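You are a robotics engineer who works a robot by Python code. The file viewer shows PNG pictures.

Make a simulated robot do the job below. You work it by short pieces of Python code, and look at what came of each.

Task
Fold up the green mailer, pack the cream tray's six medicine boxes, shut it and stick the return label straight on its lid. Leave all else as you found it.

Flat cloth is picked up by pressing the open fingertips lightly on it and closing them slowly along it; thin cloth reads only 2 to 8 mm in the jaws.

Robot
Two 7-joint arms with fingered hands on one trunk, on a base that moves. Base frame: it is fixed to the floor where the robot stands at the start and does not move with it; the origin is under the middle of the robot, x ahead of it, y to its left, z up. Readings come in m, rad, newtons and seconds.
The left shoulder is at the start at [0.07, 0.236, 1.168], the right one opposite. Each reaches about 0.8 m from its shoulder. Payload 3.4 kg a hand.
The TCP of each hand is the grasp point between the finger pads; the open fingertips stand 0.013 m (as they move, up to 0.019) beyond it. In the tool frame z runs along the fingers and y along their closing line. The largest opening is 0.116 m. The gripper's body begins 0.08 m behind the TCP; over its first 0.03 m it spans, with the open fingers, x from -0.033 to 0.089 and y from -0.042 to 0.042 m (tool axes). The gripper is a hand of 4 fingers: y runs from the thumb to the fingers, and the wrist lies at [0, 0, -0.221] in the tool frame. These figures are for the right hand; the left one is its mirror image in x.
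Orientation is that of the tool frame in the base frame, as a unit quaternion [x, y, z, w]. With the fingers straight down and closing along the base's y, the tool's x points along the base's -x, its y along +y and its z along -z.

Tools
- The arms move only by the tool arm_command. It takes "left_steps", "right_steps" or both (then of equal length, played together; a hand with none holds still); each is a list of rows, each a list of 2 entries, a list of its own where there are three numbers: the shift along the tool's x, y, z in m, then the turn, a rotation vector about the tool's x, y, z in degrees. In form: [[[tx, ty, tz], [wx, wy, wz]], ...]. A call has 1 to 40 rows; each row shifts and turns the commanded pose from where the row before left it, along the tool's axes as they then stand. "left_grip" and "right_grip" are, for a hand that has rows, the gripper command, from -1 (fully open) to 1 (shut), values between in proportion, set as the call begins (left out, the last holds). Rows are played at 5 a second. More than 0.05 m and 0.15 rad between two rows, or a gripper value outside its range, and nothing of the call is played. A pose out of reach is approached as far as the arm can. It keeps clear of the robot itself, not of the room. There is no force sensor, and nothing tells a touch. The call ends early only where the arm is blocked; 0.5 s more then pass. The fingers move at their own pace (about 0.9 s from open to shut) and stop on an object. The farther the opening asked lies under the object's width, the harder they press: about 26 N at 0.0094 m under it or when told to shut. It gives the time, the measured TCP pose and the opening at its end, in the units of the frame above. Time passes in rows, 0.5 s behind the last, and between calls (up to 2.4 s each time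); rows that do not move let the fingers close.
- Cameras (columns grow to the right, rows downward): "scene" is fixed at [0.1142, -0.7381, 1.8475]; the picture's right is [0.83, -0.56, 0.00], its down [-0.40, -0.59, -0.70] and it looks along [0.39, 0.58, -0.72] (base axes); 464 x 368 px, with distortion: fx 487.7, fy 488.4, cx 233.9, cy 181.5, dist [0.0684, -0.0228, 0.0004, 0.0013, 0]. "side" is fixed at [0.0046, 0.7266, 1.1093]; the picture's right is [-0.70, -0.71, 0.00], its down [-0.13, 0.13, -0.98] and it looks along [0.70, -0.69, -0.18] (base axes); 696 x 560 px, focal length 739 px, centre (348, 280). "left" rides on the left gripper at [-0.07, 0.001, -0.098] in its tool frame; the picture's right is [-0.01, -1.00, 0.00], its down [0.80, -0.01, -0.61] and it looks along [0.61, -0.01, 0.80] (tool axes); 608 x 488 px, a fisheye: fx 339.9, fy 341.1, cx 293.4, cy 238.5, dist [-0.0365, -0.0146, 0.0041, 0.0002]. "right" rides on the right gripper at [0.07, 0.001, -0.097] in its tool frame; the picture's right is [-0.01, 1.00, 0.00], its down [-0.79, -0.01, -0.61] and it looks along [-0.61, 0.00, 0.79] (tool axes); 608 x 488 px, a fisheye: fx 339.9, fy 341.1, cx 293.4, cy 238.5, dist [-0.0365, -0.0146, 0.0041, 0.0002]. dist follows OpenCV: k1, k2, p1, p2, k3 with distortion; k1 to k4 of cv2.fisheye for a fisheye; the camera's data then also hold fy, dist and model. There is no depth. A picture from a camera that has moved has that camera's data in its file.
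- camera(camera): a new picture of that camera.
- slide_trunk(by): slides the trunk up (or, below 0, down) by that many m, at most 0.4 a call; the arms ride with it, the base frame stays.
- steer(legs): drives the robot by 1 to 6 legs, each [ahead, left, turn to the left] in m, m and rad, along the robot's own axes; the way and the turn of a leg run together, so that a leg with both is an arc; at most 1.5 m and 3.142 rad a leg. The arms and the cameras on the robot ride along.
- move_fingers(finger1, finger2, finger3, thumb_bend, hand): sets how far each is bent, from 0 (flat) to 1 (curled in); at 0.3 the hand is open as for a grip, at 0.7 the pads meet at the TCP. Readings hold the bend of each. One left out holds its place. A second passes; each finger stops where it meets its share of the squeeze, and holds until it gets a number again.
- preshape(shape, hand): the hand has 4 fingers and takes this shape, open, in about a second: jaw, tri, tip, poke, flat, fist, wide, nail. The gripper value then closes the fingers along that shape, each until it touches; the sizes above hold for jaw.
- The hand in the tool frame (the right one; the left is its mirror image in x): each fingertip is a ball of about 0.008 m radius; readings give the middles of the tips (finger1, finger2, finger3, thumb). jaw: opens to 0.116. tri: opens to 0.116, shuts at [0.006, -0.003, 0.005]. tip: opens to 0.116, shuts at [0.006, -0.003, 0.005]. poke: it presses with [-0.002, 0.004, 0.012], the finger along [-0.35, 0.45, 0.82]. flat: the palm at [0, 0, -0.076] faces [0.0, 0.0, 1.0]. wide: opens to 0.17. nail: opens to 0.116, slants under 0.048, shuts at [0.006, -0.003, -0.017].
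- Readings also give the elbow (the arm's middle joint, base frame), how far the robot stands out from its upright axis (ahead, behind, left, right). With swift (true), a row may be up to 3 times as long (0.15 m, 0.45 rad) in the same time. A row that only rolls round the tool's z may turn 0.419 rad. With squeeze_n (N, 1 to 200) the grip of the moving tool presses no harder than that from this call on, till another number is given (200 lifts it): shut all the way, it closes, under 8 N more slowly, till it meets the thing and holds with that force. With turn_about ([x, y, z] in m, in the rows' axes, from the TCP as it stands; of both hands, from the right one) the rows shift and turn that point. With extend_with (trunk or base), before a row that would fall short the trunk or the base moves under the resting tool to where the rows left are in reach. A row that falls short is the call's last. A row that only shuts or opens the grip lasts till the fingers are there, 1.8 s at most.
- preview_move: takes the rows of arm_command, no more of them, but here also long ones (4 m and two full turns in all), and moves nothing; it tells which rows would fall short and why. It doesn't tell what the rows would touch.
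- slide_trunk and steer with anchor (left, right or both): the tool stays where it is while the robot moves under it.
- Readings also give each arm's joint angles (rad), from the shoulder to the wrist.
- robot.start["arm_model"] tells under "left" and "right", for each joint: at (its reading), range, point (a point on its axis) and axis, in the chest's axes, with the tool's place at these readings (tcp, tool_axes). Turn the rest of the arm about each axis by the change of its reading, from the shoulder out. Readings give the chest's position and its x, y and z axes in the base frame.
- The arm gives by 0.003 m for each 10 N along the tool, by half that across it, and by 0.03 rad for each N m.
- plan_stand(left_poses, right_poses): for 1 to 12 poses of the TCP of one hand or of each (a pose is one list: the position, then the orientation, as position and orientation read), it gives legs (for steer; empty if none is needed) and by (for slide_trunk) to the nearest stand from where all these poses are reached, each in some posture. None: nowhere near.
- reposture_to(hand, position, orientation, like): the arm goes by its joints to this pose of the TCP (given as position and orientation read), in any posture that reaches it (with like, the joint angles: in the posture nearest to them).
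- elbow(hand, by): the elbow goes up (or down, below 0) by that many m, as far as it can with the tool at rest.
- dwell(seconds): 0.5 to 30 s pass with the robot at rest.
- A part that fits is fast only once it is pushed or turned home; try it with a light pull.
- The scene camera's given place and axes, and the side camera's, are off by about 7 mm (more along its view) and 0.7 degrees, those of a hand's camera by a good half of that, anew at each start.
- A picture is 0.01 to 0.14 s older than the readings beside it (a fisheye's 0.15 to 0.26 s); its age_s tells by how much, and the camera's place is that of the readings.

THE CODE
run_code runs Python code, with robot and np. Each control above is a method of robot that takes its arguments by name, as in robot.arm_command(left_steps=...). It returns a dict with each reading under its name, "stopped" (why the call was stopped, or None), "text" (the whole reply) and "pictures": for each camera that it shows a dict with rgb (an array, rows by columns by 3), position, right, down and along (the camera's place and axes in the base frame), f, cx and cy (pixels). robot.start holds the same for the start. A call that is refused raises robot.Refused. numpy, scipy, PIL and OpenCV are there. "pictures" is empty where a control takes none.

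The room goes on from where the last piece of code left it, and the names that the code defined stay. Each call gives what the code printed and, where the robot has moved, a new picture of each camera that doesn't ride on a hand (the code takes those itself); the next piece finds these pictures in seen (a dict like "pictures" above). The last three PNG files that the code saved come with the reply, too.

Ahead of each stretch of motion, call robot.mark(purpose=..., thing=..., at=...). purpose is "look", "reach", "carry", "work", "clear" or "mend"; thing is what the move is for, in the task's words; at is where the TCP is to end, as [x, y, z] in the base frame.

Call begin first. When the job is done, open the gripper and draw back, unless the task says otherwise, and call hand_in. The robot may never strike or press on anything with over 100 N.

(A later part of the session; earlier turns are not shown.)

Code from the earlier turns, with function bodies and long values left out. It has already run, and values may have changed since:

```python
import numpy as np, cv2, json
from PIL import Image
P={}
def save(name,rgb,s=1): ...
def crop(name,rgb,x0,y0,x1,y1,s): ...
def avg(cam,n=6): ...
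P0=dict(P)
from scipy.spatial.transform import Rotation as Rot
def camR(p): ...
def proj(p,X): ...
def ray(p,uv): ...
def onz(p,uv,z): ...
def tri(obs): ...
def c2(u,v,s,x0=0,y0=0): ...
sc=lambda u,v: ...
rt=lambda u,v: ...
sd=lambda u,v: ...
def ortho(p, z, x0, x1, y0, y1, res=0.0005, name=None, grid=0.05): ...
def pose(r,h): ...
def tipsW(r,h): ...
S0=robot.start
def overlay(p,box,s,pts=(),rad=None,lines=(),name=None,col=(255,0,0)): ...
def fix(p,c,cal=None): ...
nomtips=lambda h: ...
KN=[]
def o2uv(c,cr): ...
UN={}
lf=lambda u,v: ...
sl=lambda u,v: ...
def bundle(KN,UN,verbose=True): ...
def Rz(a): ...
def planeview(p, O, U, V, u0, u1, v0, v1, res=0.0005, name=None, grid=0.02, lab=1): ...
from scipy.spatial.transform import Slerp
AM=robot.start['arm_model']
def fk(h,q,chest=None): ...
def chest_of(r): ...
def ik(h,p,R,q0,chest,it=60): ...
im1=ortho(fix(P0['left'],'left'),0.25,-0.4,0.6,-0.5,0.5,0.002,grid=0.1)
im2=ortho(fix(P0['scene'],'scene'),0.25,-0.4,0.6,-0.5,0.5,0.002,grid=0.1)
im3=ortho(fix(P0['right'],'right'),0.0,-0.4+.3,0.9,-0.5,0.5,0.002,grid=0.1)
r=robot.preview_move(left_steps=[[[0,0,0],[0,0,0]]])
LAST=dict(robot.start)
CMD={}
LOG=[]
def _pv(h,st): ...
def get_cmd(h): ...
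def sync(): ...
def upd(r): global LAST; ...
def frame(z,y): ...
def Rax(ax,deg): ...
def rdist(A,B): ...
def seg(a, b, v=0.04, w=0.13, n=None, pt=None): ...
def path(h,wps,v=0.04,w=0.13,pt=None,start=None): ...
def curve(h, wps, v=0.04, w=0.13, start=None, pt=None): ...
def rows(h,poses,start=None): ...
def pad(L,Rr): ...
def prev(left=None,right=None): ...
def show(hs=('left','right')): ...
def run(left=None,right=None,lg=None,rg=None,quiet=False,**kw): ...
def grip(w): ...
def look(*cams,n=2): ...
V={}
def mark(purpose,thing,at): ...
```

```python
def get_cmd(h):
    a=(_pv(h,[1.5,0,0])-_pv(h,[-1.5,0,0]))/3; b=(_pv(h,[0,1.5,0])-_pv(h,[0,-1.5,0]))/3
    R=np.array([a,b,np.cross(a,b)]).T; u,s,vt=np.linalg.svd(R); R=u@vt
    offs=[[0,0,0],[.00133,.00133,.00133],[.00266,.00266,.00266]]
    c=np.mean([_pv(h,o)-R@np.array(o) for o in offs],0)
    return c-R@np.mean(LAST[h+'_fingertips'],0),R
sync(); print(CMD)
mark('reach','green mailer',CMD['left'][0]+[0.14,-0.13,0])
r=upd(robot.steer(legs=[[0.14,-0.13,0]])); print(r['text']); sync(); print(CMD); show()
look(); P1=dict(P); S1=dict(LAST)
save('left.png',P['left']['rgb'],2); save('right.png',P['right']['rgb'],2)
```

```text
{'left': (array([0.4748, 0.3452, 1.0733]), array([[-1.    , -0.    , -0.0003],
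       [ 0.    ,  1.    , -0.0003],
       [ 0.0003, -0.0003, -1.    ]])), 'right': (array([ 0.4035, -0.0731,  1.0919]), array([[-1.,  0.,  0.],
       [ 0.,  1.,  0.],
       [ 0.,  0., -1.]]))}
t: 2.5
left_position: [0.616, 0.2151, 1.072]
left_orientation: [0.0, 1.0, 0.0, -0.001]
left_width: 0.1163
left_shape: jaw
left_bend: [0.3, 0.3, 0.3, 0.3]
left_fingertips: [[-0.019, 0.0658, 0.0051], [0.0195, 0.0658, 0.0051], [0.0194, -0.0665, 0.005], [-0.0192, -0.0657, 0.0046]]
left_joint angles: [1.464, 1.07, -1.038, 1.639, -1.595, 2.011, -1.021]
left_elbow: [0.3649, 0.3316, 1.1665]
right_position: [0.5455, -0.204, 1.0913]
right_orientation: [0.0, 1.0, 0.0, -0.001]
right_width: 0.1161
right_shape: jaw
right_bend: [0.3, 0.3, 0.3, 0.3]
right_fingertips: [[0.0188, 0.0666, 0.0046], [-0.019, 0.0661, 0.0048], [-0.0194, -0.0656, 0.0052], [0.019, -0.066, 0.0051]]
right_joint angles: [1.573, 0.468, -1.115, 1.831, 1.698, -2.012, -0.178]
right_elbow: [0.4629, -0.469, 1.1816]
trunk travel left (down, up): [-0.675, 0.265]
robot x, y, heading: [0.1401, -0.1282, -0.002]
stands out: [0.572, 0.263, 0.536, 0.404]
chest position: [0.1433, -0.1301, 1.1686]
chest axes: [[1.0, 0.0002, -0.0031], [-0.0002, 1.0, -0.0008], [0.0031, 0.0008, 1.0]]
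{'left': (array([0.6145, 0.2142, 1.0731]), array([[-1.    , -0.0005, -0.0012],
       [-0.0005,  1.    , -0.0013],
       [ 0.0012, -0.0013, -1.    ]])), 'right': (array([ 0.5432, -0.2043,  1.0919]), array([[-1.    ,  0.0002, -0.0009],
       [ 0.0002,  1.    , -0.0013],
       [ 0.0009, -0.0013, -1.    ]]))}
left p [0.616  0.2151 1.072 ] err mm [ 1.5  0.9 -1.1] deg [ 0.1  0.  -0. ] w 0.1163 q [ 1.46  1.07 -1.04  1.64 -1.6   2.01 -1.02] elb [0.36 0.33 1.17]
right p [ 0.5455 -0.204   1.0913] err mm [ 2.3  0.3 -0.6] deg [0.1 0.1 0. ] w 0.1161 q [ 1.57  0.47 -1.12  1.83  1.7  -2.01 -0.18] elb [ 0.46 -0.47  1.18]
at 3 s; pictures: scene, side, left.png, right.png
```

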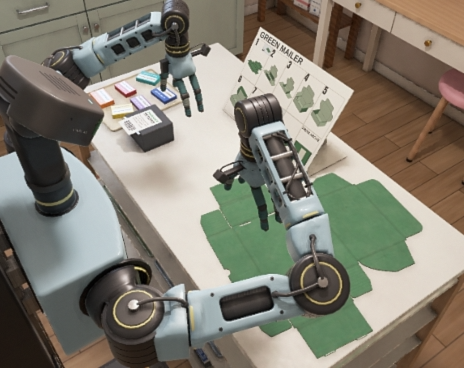

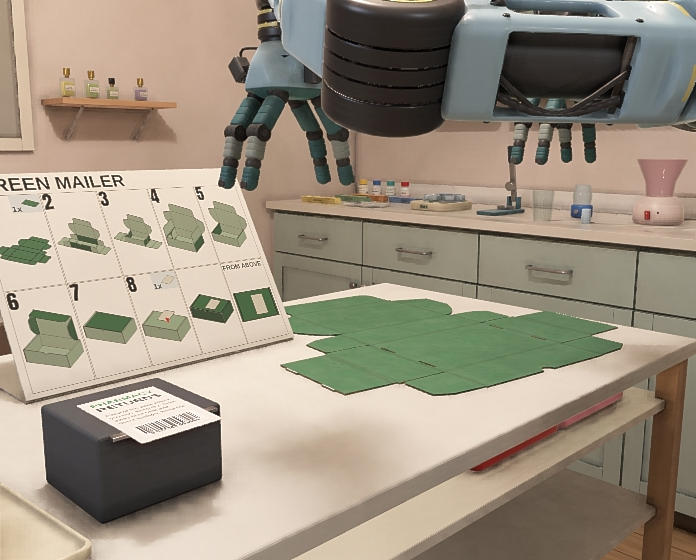

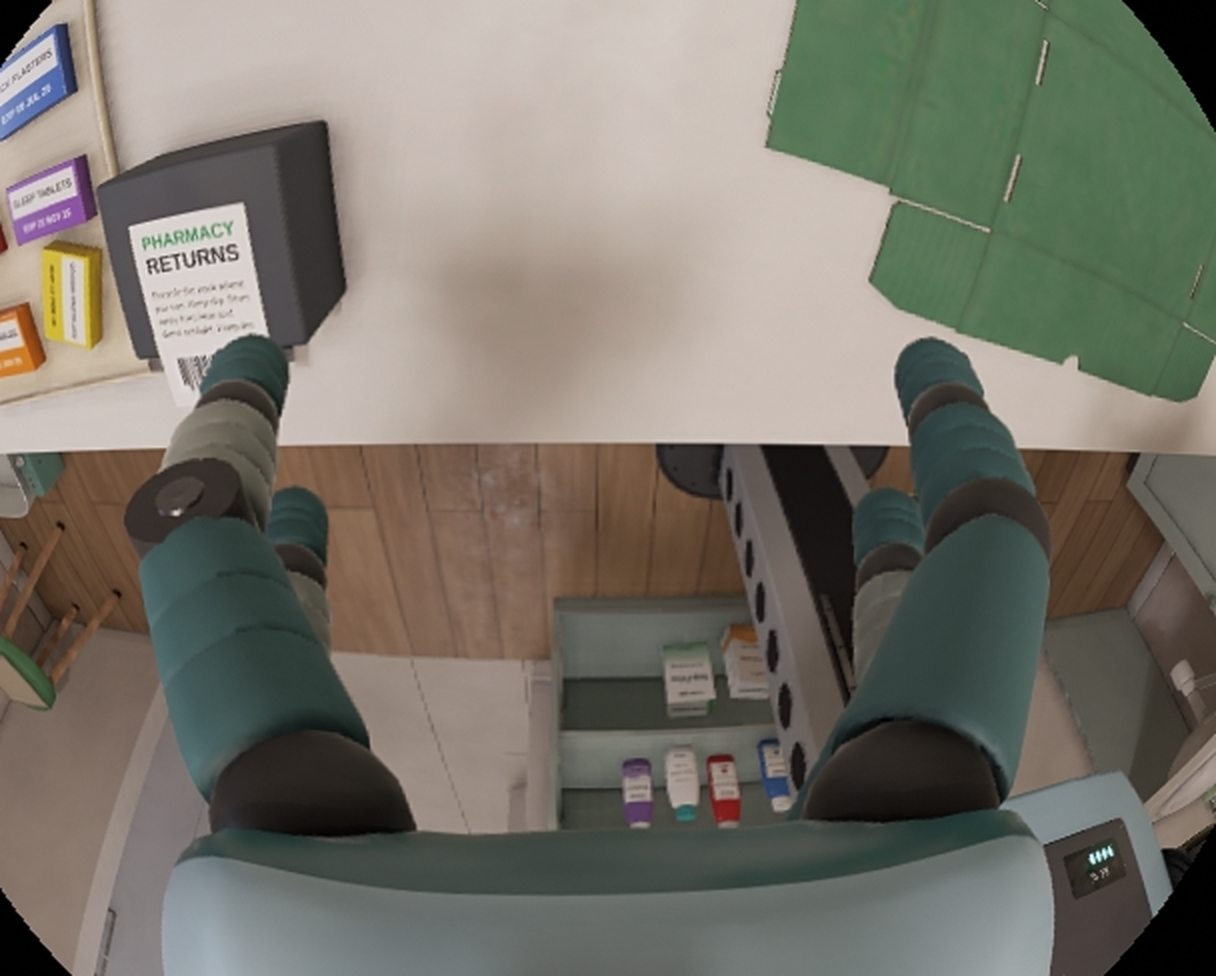

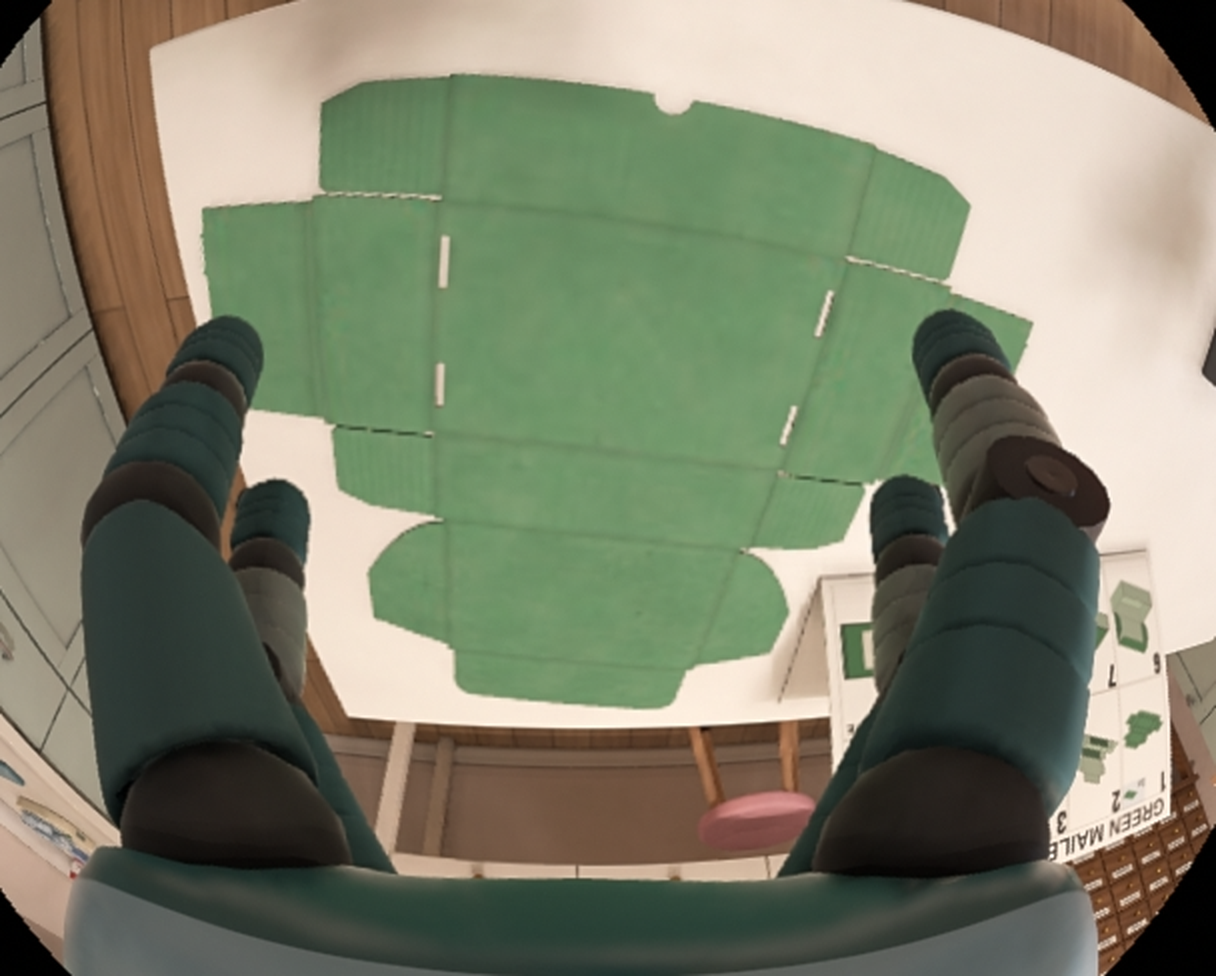

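```python
def add(n,c,pic,uv,s=0.6,t='blank'):
    UN.setdefault(n,(t,[]))[1].append((c,pic,np.array(uv),s))
for n,uv in {'LinF':(1033,322),'bFL':(847,258),'bBL':(780,473),'bFR':(441,199),'bBR':(434,434),'sLF':(824,313),'sLB':(788,425),'sRF':(444,262),'notch':(673,115),'RinF':(202,208),'dustR':(372,617),'dustL':(773,651),'dot':(641,614),'earFL':(970,207)}.items(): add(n,'right',P1['right'],rt(*uv))
for n,uv in {'LinF':(768,147),'bFL':(990,231),'sLF':(1013,178),'sLB':(1043,62),'notch':(1072,355),'earFL':(869,281),'bFR':(1184,324)}.items(): add(n,'left',P1['left'],rt(*uv))
add('lab1','left',P1['left'],rt(177,406)); add('lab3','left',P1['left'],rt(244,203))
add('lab4','left',P1['left'],rt(129,224),t='free'); add('lab4','side',P0['side'],sl(383,277))
zb,PT=bundle(KN,UN)
for n in PT: print(n,PT[n])
# hinged model of the mailer (m); each panel: hinge origin and axes in the parent's frame
def panels(s):
    g=lambda k:s.get(k,0.0); out={}; FR={}
    O=np.array([s['x'],s['y'],s['z']]); R=Rz(s['yaw'])@Rax([1,0,0],g('roll'))@Rax([0,1,0],g('pitch'))
    def child(par,o,d,ang):
        # local frame of a panel: x outward from its hinge, z its inner face
        Op,Rp=par; d=np.array(d+[0.]); Rl=np.array([d,np.cross([0,0,1],d),[0,0,1]]).T
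        return (Op+Rp@(np.array(o+[0.])/1000),Rp@Rl@Rax([0,1,0],-ang))
    def put(n,f,poly): FR[n]=f; Q=np.array(poly+[poly[0]],float)/1000; out[n]=f[0]+np.c_[Q,np.zeros(len(Q))]@f[1].T
    b=(O,R); put('base',b,[(-81.3,-125),(81.3,-125),(81.3,125),(-81.3,125)])
    ear=lambda m:[(0,m*4),(75,m*4),(78,m*9),(78,m*61),(52,m*73),(0,m*76)]
    f=child(b,[-81.3,0],[-1,0],g('F')); put('F',f,[(0,-122),(79,-122),(79,-10),(70,-6),(68,0),(70,6),(79,10),(79,122),(0,122)])
    put('EFR',child(f,[0,122],[0,1],g('EFR')),ear(-1)); put('EFL',child(f,[0,-122],[0,-1],g('EFL')),ear(1))
    k=child(b,[81.3,0],[1,0],g('B')); put('B',k,[(0,-122),(78,-122),(78,122),(0,122)])
    put('EBL',child(k,[0,122],[0,1],g('EBL')),ear(-1)); put('EBR',child(k,[0,-122],[0,-1],g('EBR')),ear(1))
    l=child(k,[78,0],[1,0],g('L')); put('L',l,[(0,-114),(159.5,-114),(159.5,114),(0,114)])
    dust=lambda m:[(0,m*3),(14,m*6),(30,m*16),(48,m*35),(70,m*70),(70,m*129),(0,m*153)]
    put('DL',child(l,[0,114],[0,1],g('DL')),dust(-1)); put('DR',child(l,[0,-114],[0,-1],g('DR')),dust(1))
    put('T',child(l,[159.5,0],[1,0],g('T')),[(0,-109),(55,-109),(67,-104),(72,-92),(72,92),(67,104),(55,109),(0,109)])
    for n,m in (('L',1),('R',-1)):
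        o=child(b,[0,125*m],[0,m],g('S'+n)); put('S'+n,o,[(0,-82),(78,-82),(78,82),(0,82)])
        r1=child(o,[78,0],[1,0],g('A'+n)); put('A'+n,r1,[(0,-79),(7,-79),(7,79),(0,79)])
        put('I'+n,child(r1,[7,0],[1,0],g('I'+n)),[(0,-79),(77,-76),(77,76),(0,79)])
    return out,FR
BX=dict(x=0.668,y=-0.1786,z=zb-0.0015,yaw=-8.05)
def boxview(c,s=None,scale=2,box=None,name=None,pts=(),only=None):
    p=V[c]; s=s or BX; H,W=p['rgb'].shape[:2]
    L=[v for k,v in panels(s)[0].items() if only is None or k in only]
    return overlay(p,box or (0,0,W,H),scale,lines=L,pts=pts,name=name)
for c in P: V[c]=fix(P[c],c)
_=boxview('right',box=(80,20,540,370),scale=3,name='a.png')
```

```text
scene [10.19   -0.1618  4.6101] [-0.1236 -0.4213  0.5078]
side [0.215  1.9765 4.0577] [0.3096 0.2357 0.2011]
left [-1.2342 -0.7878 -4.728 ] [ 0.0548 -0.354  -0.0413]
right [-1.0671  0.612   5.5006] [-0.158  -0.0505  0.2569]
zb 0.7996155605565071 0.0009086203504658044
[('left', 'kn', array([ 1. , -2.2])), ('left', 'kn', array([-2. , -0.9])), ('left', 'kn', array([-2.2,  1.9])), ('right', 'kn', array([-0.1, -2. ])), ('side', 'notch', array([-1.9,  0.3])), ('left', 'notch', array([1.4, 0.2]))]
LinB [0.7818 0.0963 0.7996]
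LinF [0.632  0.1155 0.7998]
bBL [ 0.7679 -0.0666  0.7997]
bFL [ 0.6024 -0.0441  0.7996]
bBR [ 0.7343 -0.3126  0.7995]
bFR [ 0.5685 -0.2901  0.7997]
sLB [ 0.7271 -0.0662  0.7997]
sLF [ 0.6414 -0.0543  0.7996]
sRF [ 0.61   -0.291   0.7996]
notch [ 0.5207 -0.1573  0.7996]
RinF [ 0.555  -0.4528  0.7995]
RinB [ 0.7058 -0.4732  0.7995]
dustR [ 0.9298 -0.4009  0.7996]
dustL [ 0.9778 -0.0341  0.7996]
dot [ 0.9174 -0.1623  0.7997]
lab1 [0.5101 0.4567 0.8729]
lab2 [0.5109 0.3809 0.8735]
lab3 [0.6245 0.3809 0.8744]
earFL [0.556  0.0391 0.7995]
tabFL [0.4266 0.7982 0.7966]
lab4 [0.6256 0.4569 0.874 ]
at 3 s; pictures: a.png
```

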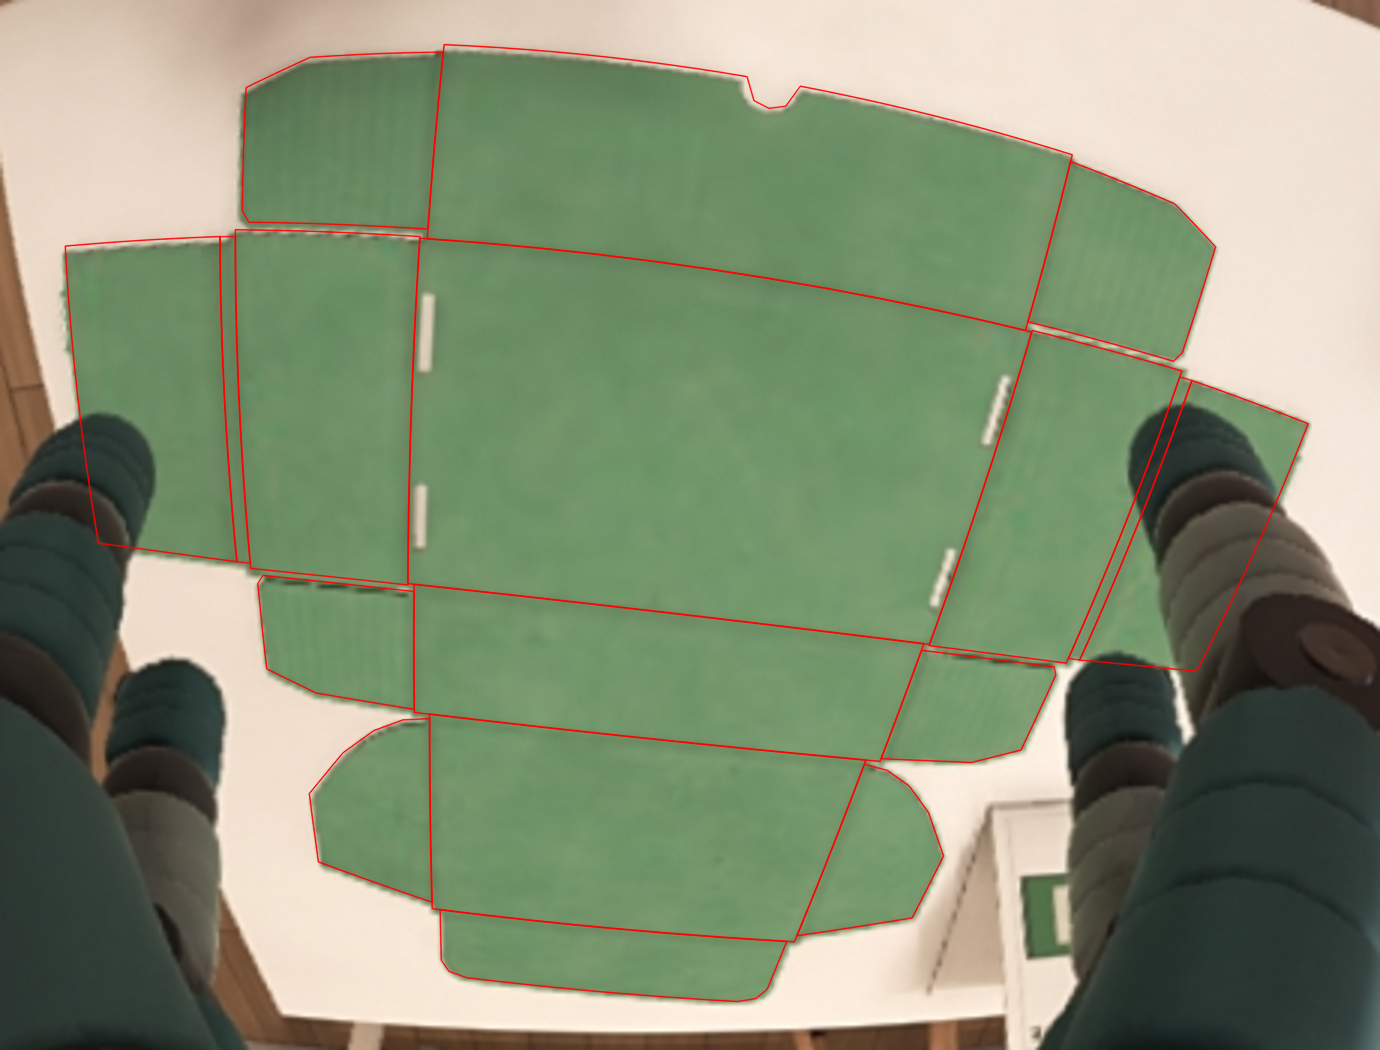

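```python
BX['x']=0.669; ZT=0.7967; ZB=ZT+0.003
def bw(u,v,z=0,s=None):
    s=s or BX; return np.array([s['x'],s['y'],ZT])+Rz(s['yaw'])@np.array([u,v,z],float)
def bd(u,v,z=0,s=None): return Rz((s or BX)['yaw'])@np.array([u,v,z],float)
sn=lambda a:np.sin(np.radians(a)); cs=lambda a:np.cos(np.radians(a))
def at(pt_world,R,pt_tool): return (np.array(pt_world)-R@np.array(pt_tool),R)
HP=np.array([0.019,0,0.005])
def holdL(s,h,u=-0.045,tilt=50): return at(bw(u,0,0.003+0.008+h,s),frame(bd(sn(tilt),0,-cs(tilt),s),bd(0,1,0,s)),HP)
B1=dict(BX,x=0.54,y=-0.13,yaw=0)
d=np.array([0.57,0.82,0]); RN=frame(d*sn(25)-[0,0,cs(25)],d)
Lp=curve('left',[(holdL(BX,0.09)[0]+[0,0.08,0],holdL(BX,0)[1]),holdL(BX,0.012)])
Rp=curve('right',[(np.array([0.70,-0.36,0.90]),RN)])
print(len(Lp),len(Rp)); prev(Lp,Rp)
prev(Lp+seg(Lp[-1],holdL(B1,0)),Rp)
mark('reach','green mailer',Rp[-1][0])
r=upd(robot.preshape(shape='nail',hand='right')); print(r['right_fingertips'],r['right_width'],r['right_bend'])
```

```text
12 8
every row is in reach
every row is in reach
[[0.0188, 0.0666, 0.0046], [-0.019, 0.0661, 0.0048], [-0.0194, -0.0656, 0.0052], [0.019, -0.066, 0.0051]] 0.1161 [0.3, 0.3, 0.3, 0.3]
at 3 s; pictures: scene, side
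```

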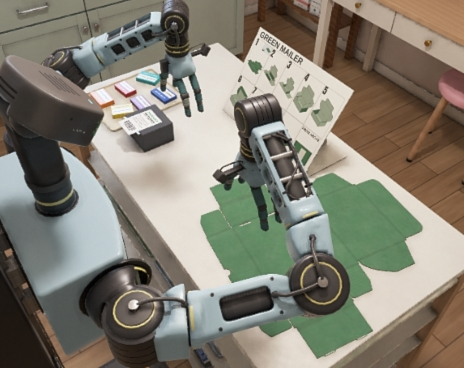

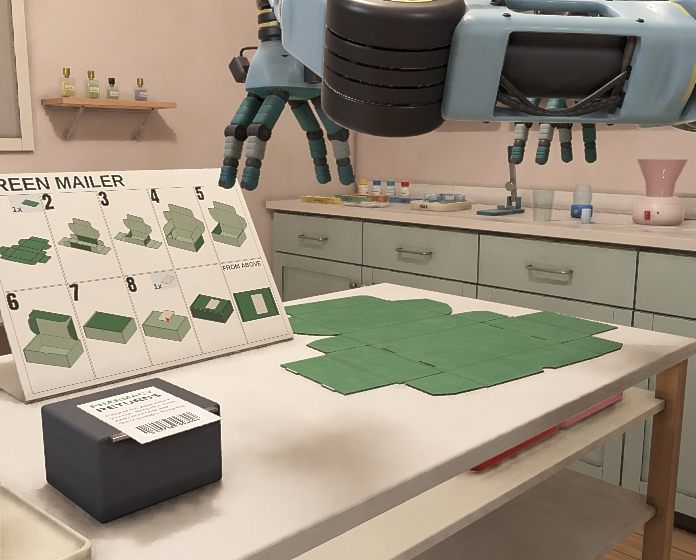

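```python
mark('reach','green mailer',Lp[-1][0])
run(Lp,Rp,rg=grip(0.044))
print(LAST['right_shape'],LAST['right_fingertips'],LAST['right_bend'])
look(); P2=dict(P); S2=dict(LAST)
_=boxview('left',name='left.png',pts=tipsW(LAST,'left')); _=boxview('right',name='right.png',pts=tipsW(LAST,'right'))
```

```text
t 7.3
left p [ 0.6325 -0.1753  0.8375] err mm [-0.2 -1.8  0. ] deg [0.2 0.  0. ] w 0.1163 q [ 1.26  0.22 -1.88  1.8  -2.86  1.37  0.2 ] elb [0.47 0.14 1.08]
right p [ 0.7002 -0.3598  0.8981] err mm [ 0.2  0.2 -1.9] deg [ 0.3  0.1 -0.1] w 0.0435 q [ 1.14  0.97 -1.2   1.59  1.51 -1.18 -0.42] elb [ 0.37 -0.58  1.1 ]
nail [[0.0185, 0.0275, -0.0153], [-0.0197, 0.0276, -0.0146], [-0.0187, -0.0269, -0.0146], [0.0191, -0.0271, -0.0151]] [0.59, 0.59, 0.59, 0.48]
at 7 s; pictures: scene, side, left.png, right.png
```

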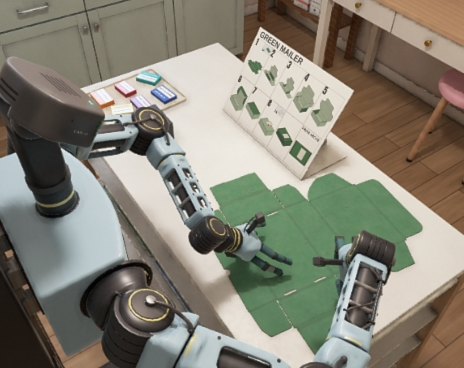

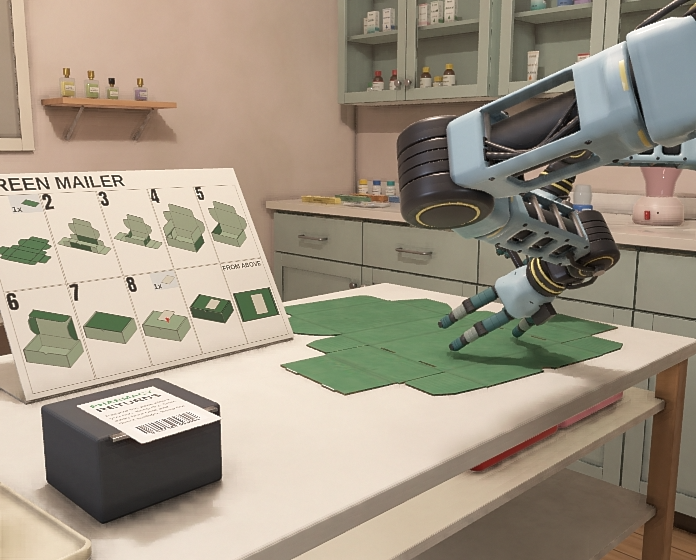

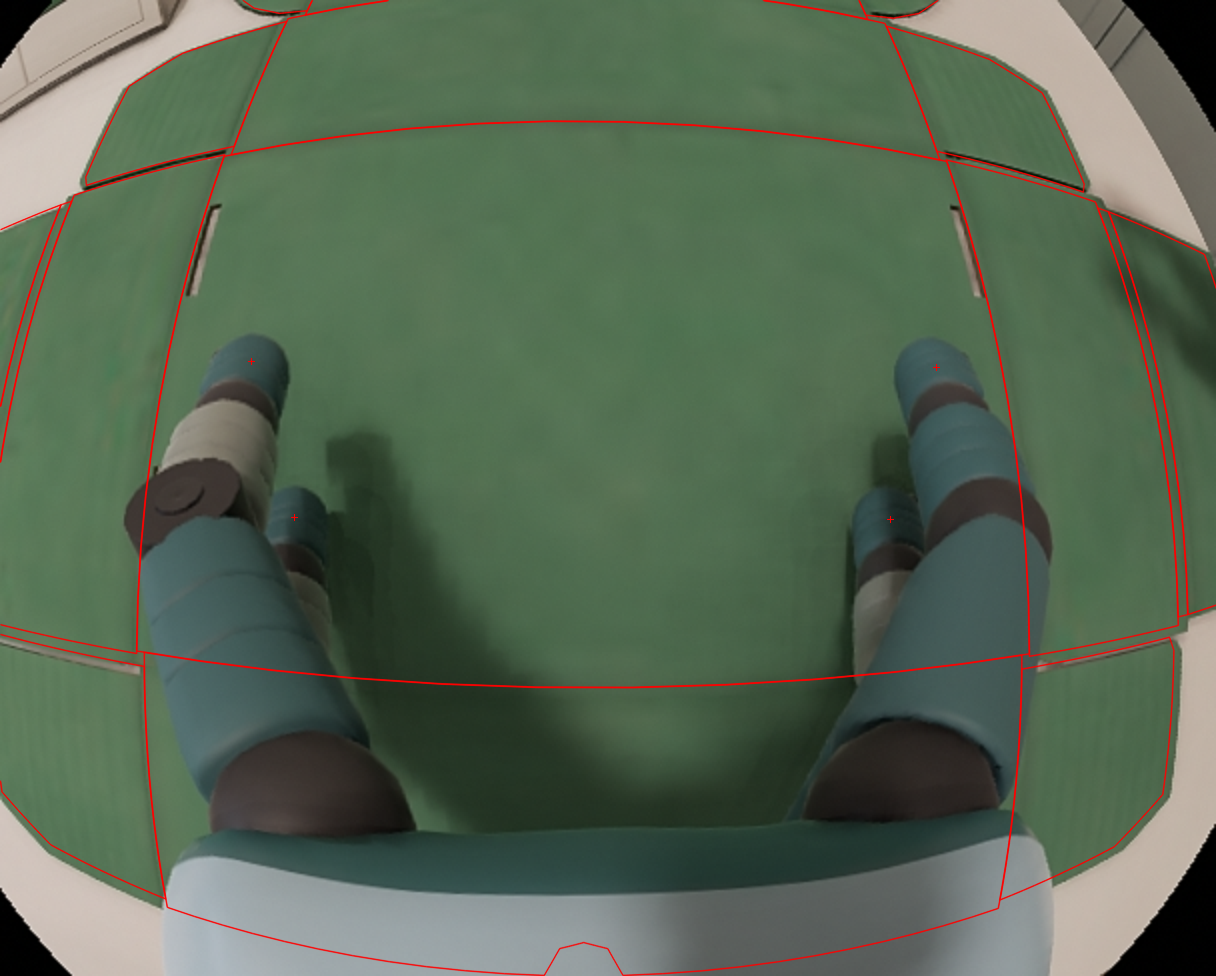

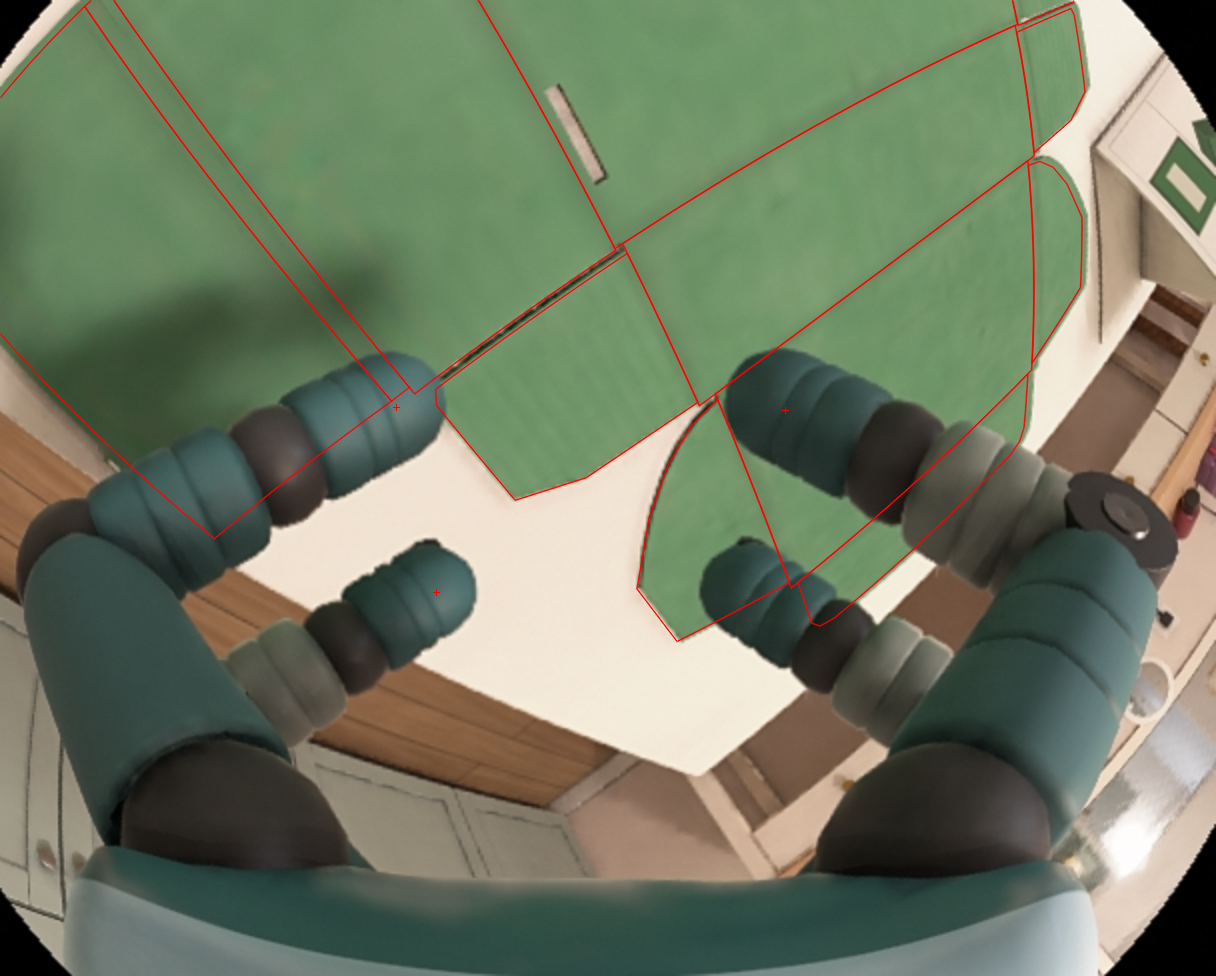

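```python
p,R=pose(S2,'right'); pic=fix(P2['right'],'right')
a=planeview(pic,p+R@[0.019,0,0],R[:,2],-R[:,1],-0.09,0.015,-0.09,0.09,0.00015,grid=0.01)
b=planeview(pic,p+R@[-0.019,0,0],R[:,2],-R[:,1],-0.06,0.015,-0.09,0.09,0.00015,grid=0.01)
Image.fromarray(np.vstack([a,b])).save('a.png')
p,R=pose(S1,'right'); pic=fix(P1['right'],'right')
a=planeview(pic,p+R@[0.019,0,0],R[:,2],-R[:,1],-0.09,0.02,-0.09,0.09,0.00015,'b.png',grid=0.01)
```

```text
at 7 s; pictures: a.png, b.png
```

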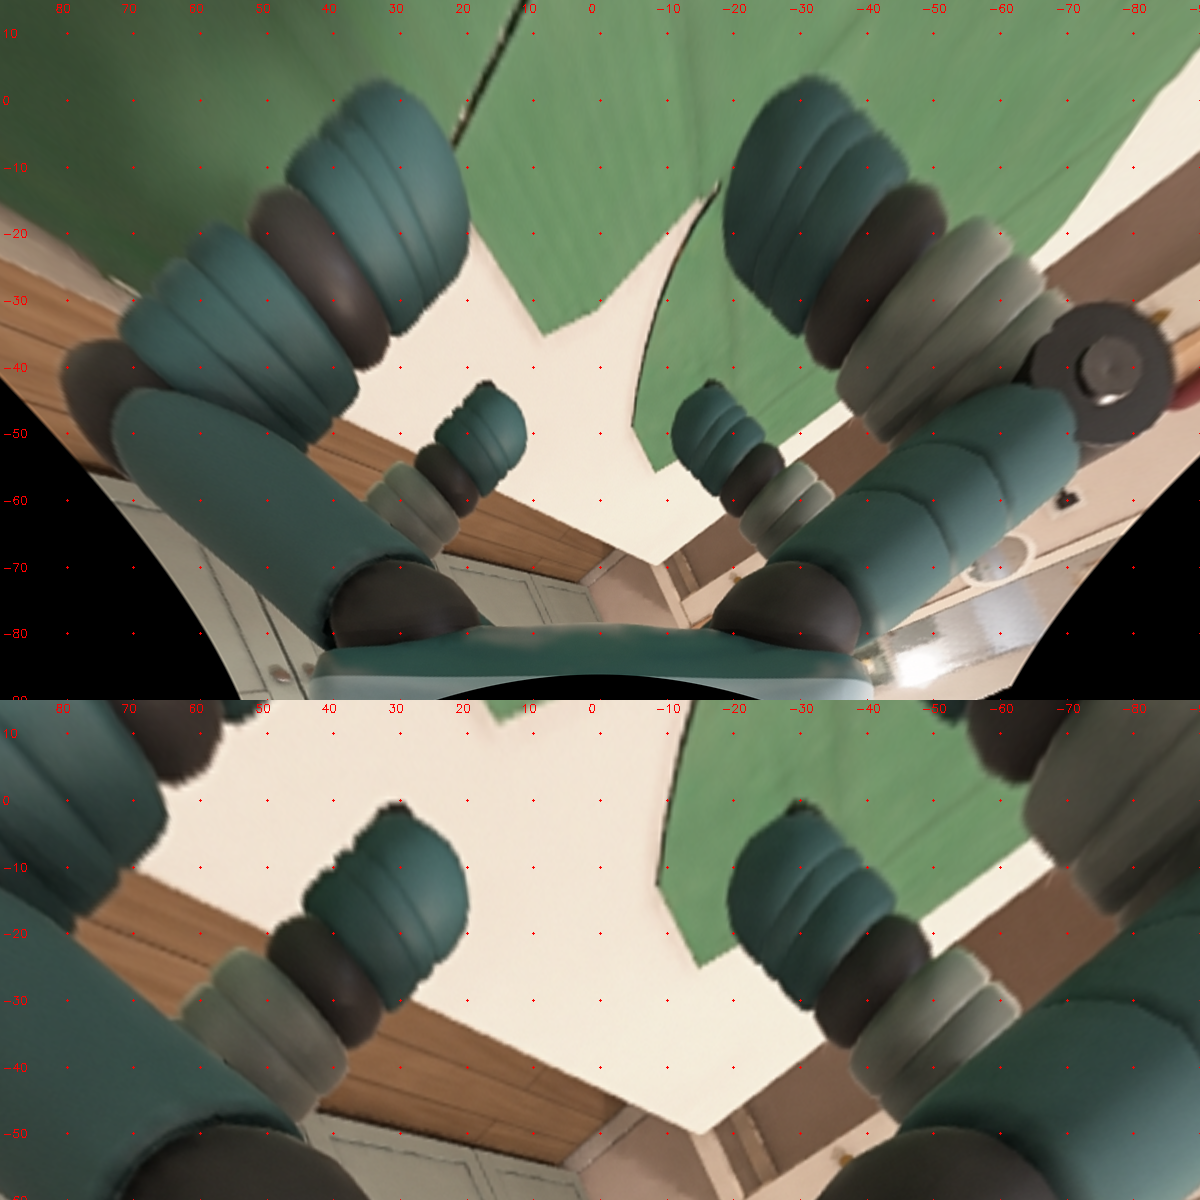

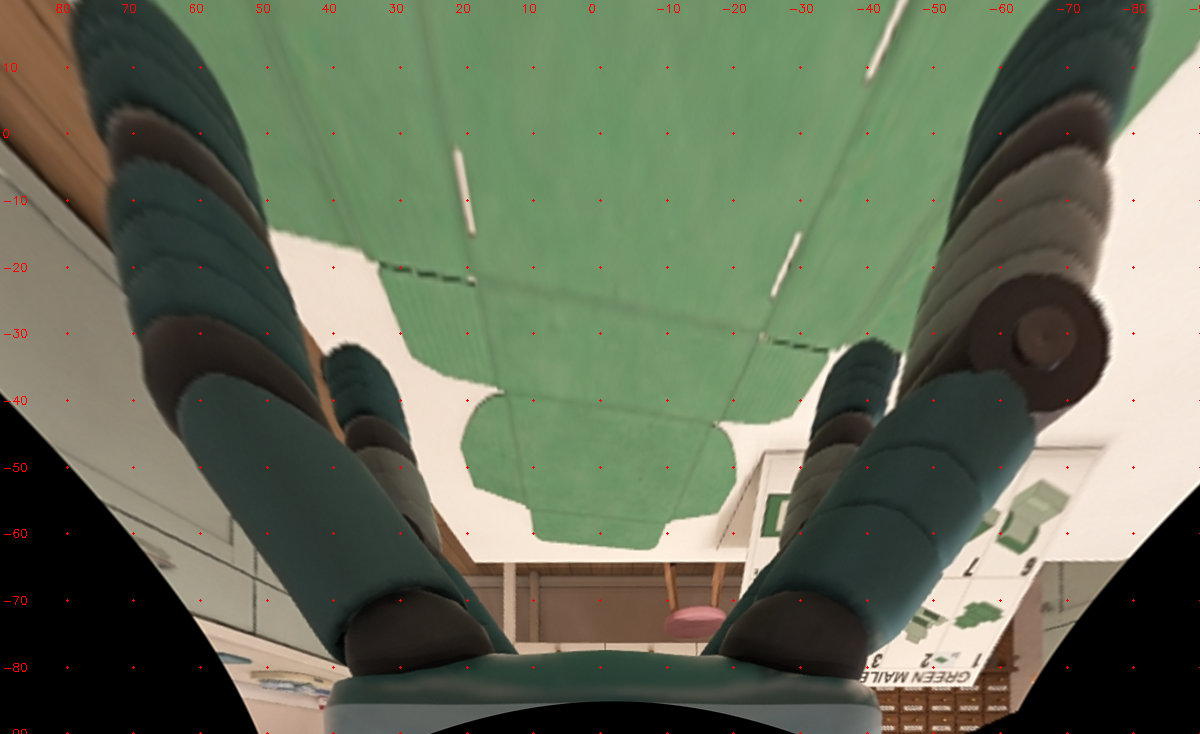

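```python
s=dict(BX); Rb=Rz(s['yaw']); O=np.array([s['x'],s['y'],ZB])
a=planeview(fix(P2['left'],'left'),O,Rb[:,0],Rb[:,1],-0.17,0.17,-0.22,0.22,0.00035,'a.png',grid=0.02)
b=planeview(fix(P2['right'],'right'),O,Rb[:,0],Rb[:,1],0.0,0.30,-0.30,-0.05,0.00025,'b.png',grid=0.02)
pr=fix(P1['right'],'right')
print(onz(pr,[rt(150,48),rt(346,716),rt(1100,75),rt(178,268),rt(700,726)],ZT))
pl=fix(P1['left'],'left'); print(onz(pl,[rt(100,451),rt(600,442),rt(1150,452)],ZT))
```

```text
[[ 0.4343 -0.4807  0.7967]
 [ 1.111  -0.4798  0.7967]
 [ 0.4346  0.142   0.7967]
 [ 0.5949 -0.485   0.7967]
 [ 1.1112 -0.0859  0.7967]]
[[ 0.4253  0.6208  0.7967]
 [ 0.4297  0.2036  0.7967]
 [ 0.4331 -0.3199  0.7967]]
at 7 s; pictures: a.png, b.png
```

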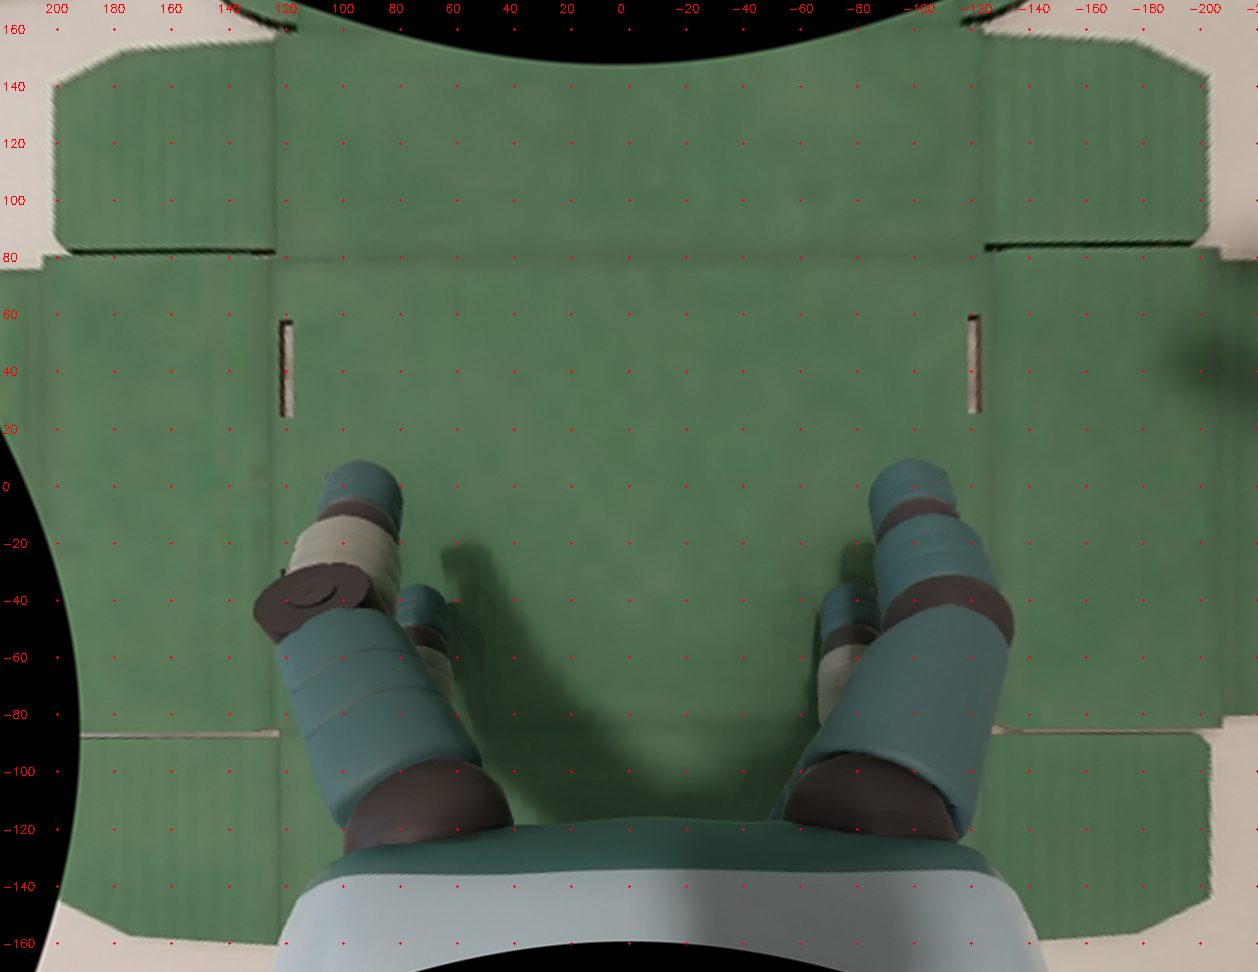

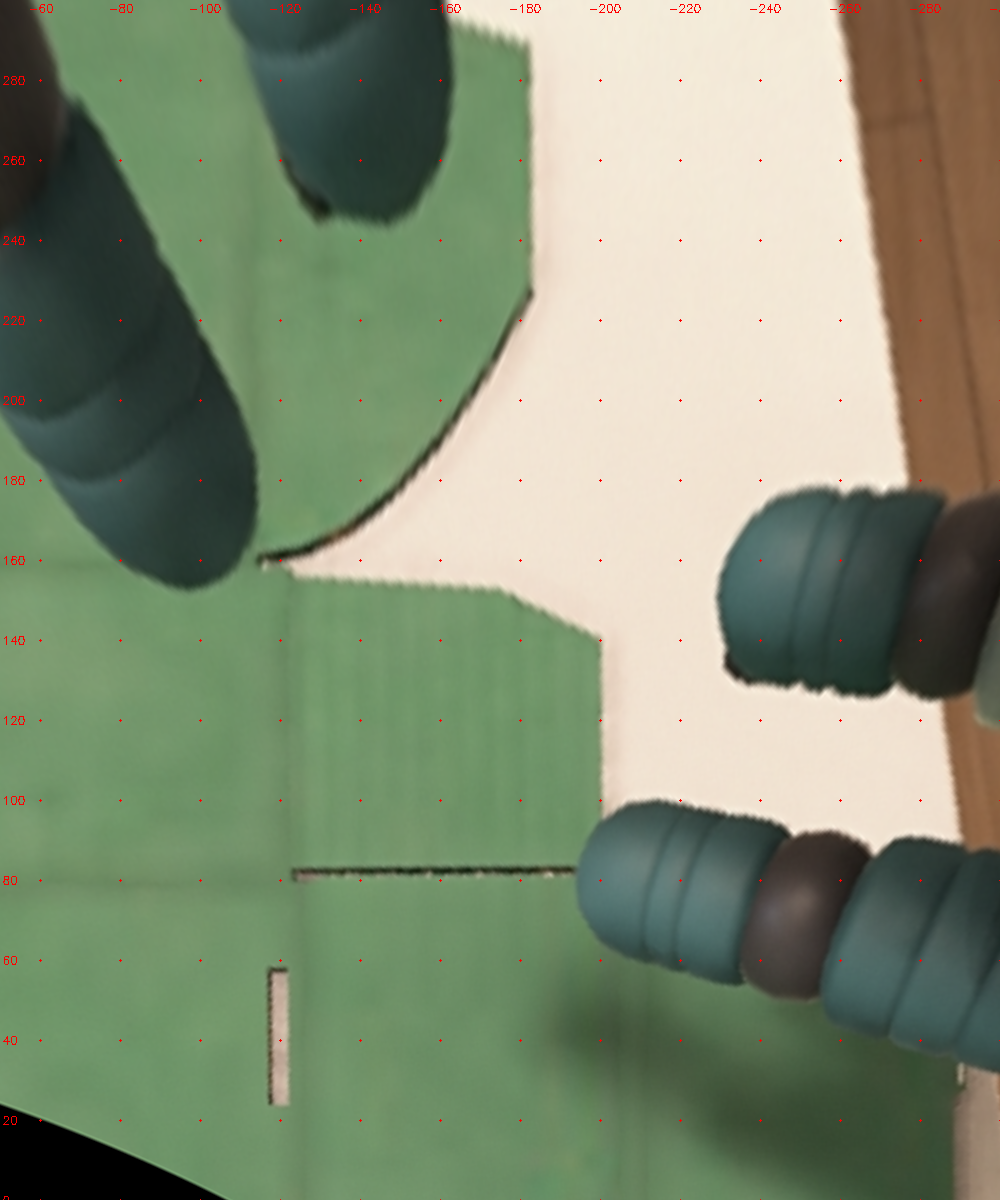

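```python
ZT=0.798; TH=0.0025; ZB=ZT+TH
BX.update(x=0.668,y=-0.1786,z=ZT+TH/2)
def holdL(s,h,u=-0.045,tilt=50): return at(bw(u,0,TH+0.008+h,s),frame(bd(sn(tilt),0,-cs(tilt),s),bd(0,1,0,s)),HP)
Lp=seg(CMD['left'],holdL(BX,0.003),v=0.01)+seg(holdL(BX,0.003),holdL(BX,-0.003),v=0.003)
mark('reach','green mailer',Lp[-1][0])
run(Lp)
print(tipsW(LAST,'left'),LAST['left_fingertips'])
```

```text
t 8.2
left p [ 0.6316 -0.1741  0.8266] err mm [-0.1 -0.6  3.3] deg [ 0.  -0.2 -0.2] w 0.1163 q [ 1.27  0.2  -1.93  1.77 -2.88  1.34  0.24] elb [0.47 0.13 1.08]
[[ 0.6569 -0.1113  0.838 ]
 [ 0.6325 -0.1077  0.8084]
 [ 0.6135 -0.2382  0.8081]
 [ 0.6379 -0.2414  0.8384]] [[-0.019, 0.0658, 0.0051], [0.0195, 0.0658, 0.0051], [0.0198, -0.066, 0.0051], [-0.0192, -0.0657, 0.0046]]
at 8 s; pictures: scene, side
```

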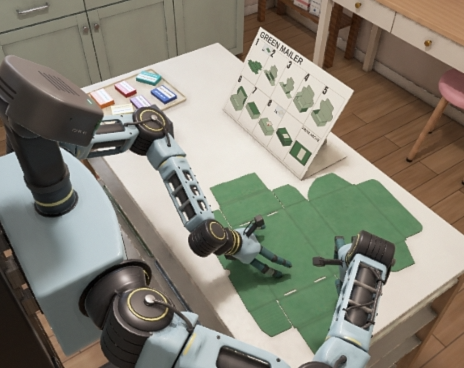

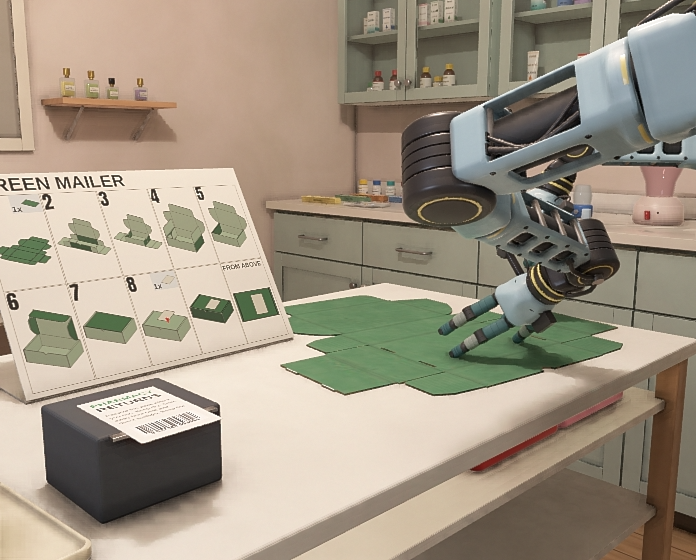

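```python
B1=dict(BX,x=0.543,y=-0.1786,yaw=0)
Lp=seg(CMD['left'],holdL(B1,-0.002),v=0.018)
if prev(Lp):
    mark('work','green mailer',Lp[-1][0])
    run(Lp)
look('left','right')
BX.update(B1)
_=boxview('left',name='left.png',scale=1.5); _=boxview('right',name='right.png',scale=1.5)
```

```text
every row is in reach
t 10.2
left p [ 0.5063 -0.1788  0.826 ] err mm [-0.1 -0.2  1.7] deg [-0.6  0.   0.4] w 0.1158 q [ 1.41 -0.1  -2.16  1.96 -2.65  1.7   0.76] elb [0.47 0.05 1.11]
at 10 s; pictures: scene, side, left.png, right.png
```

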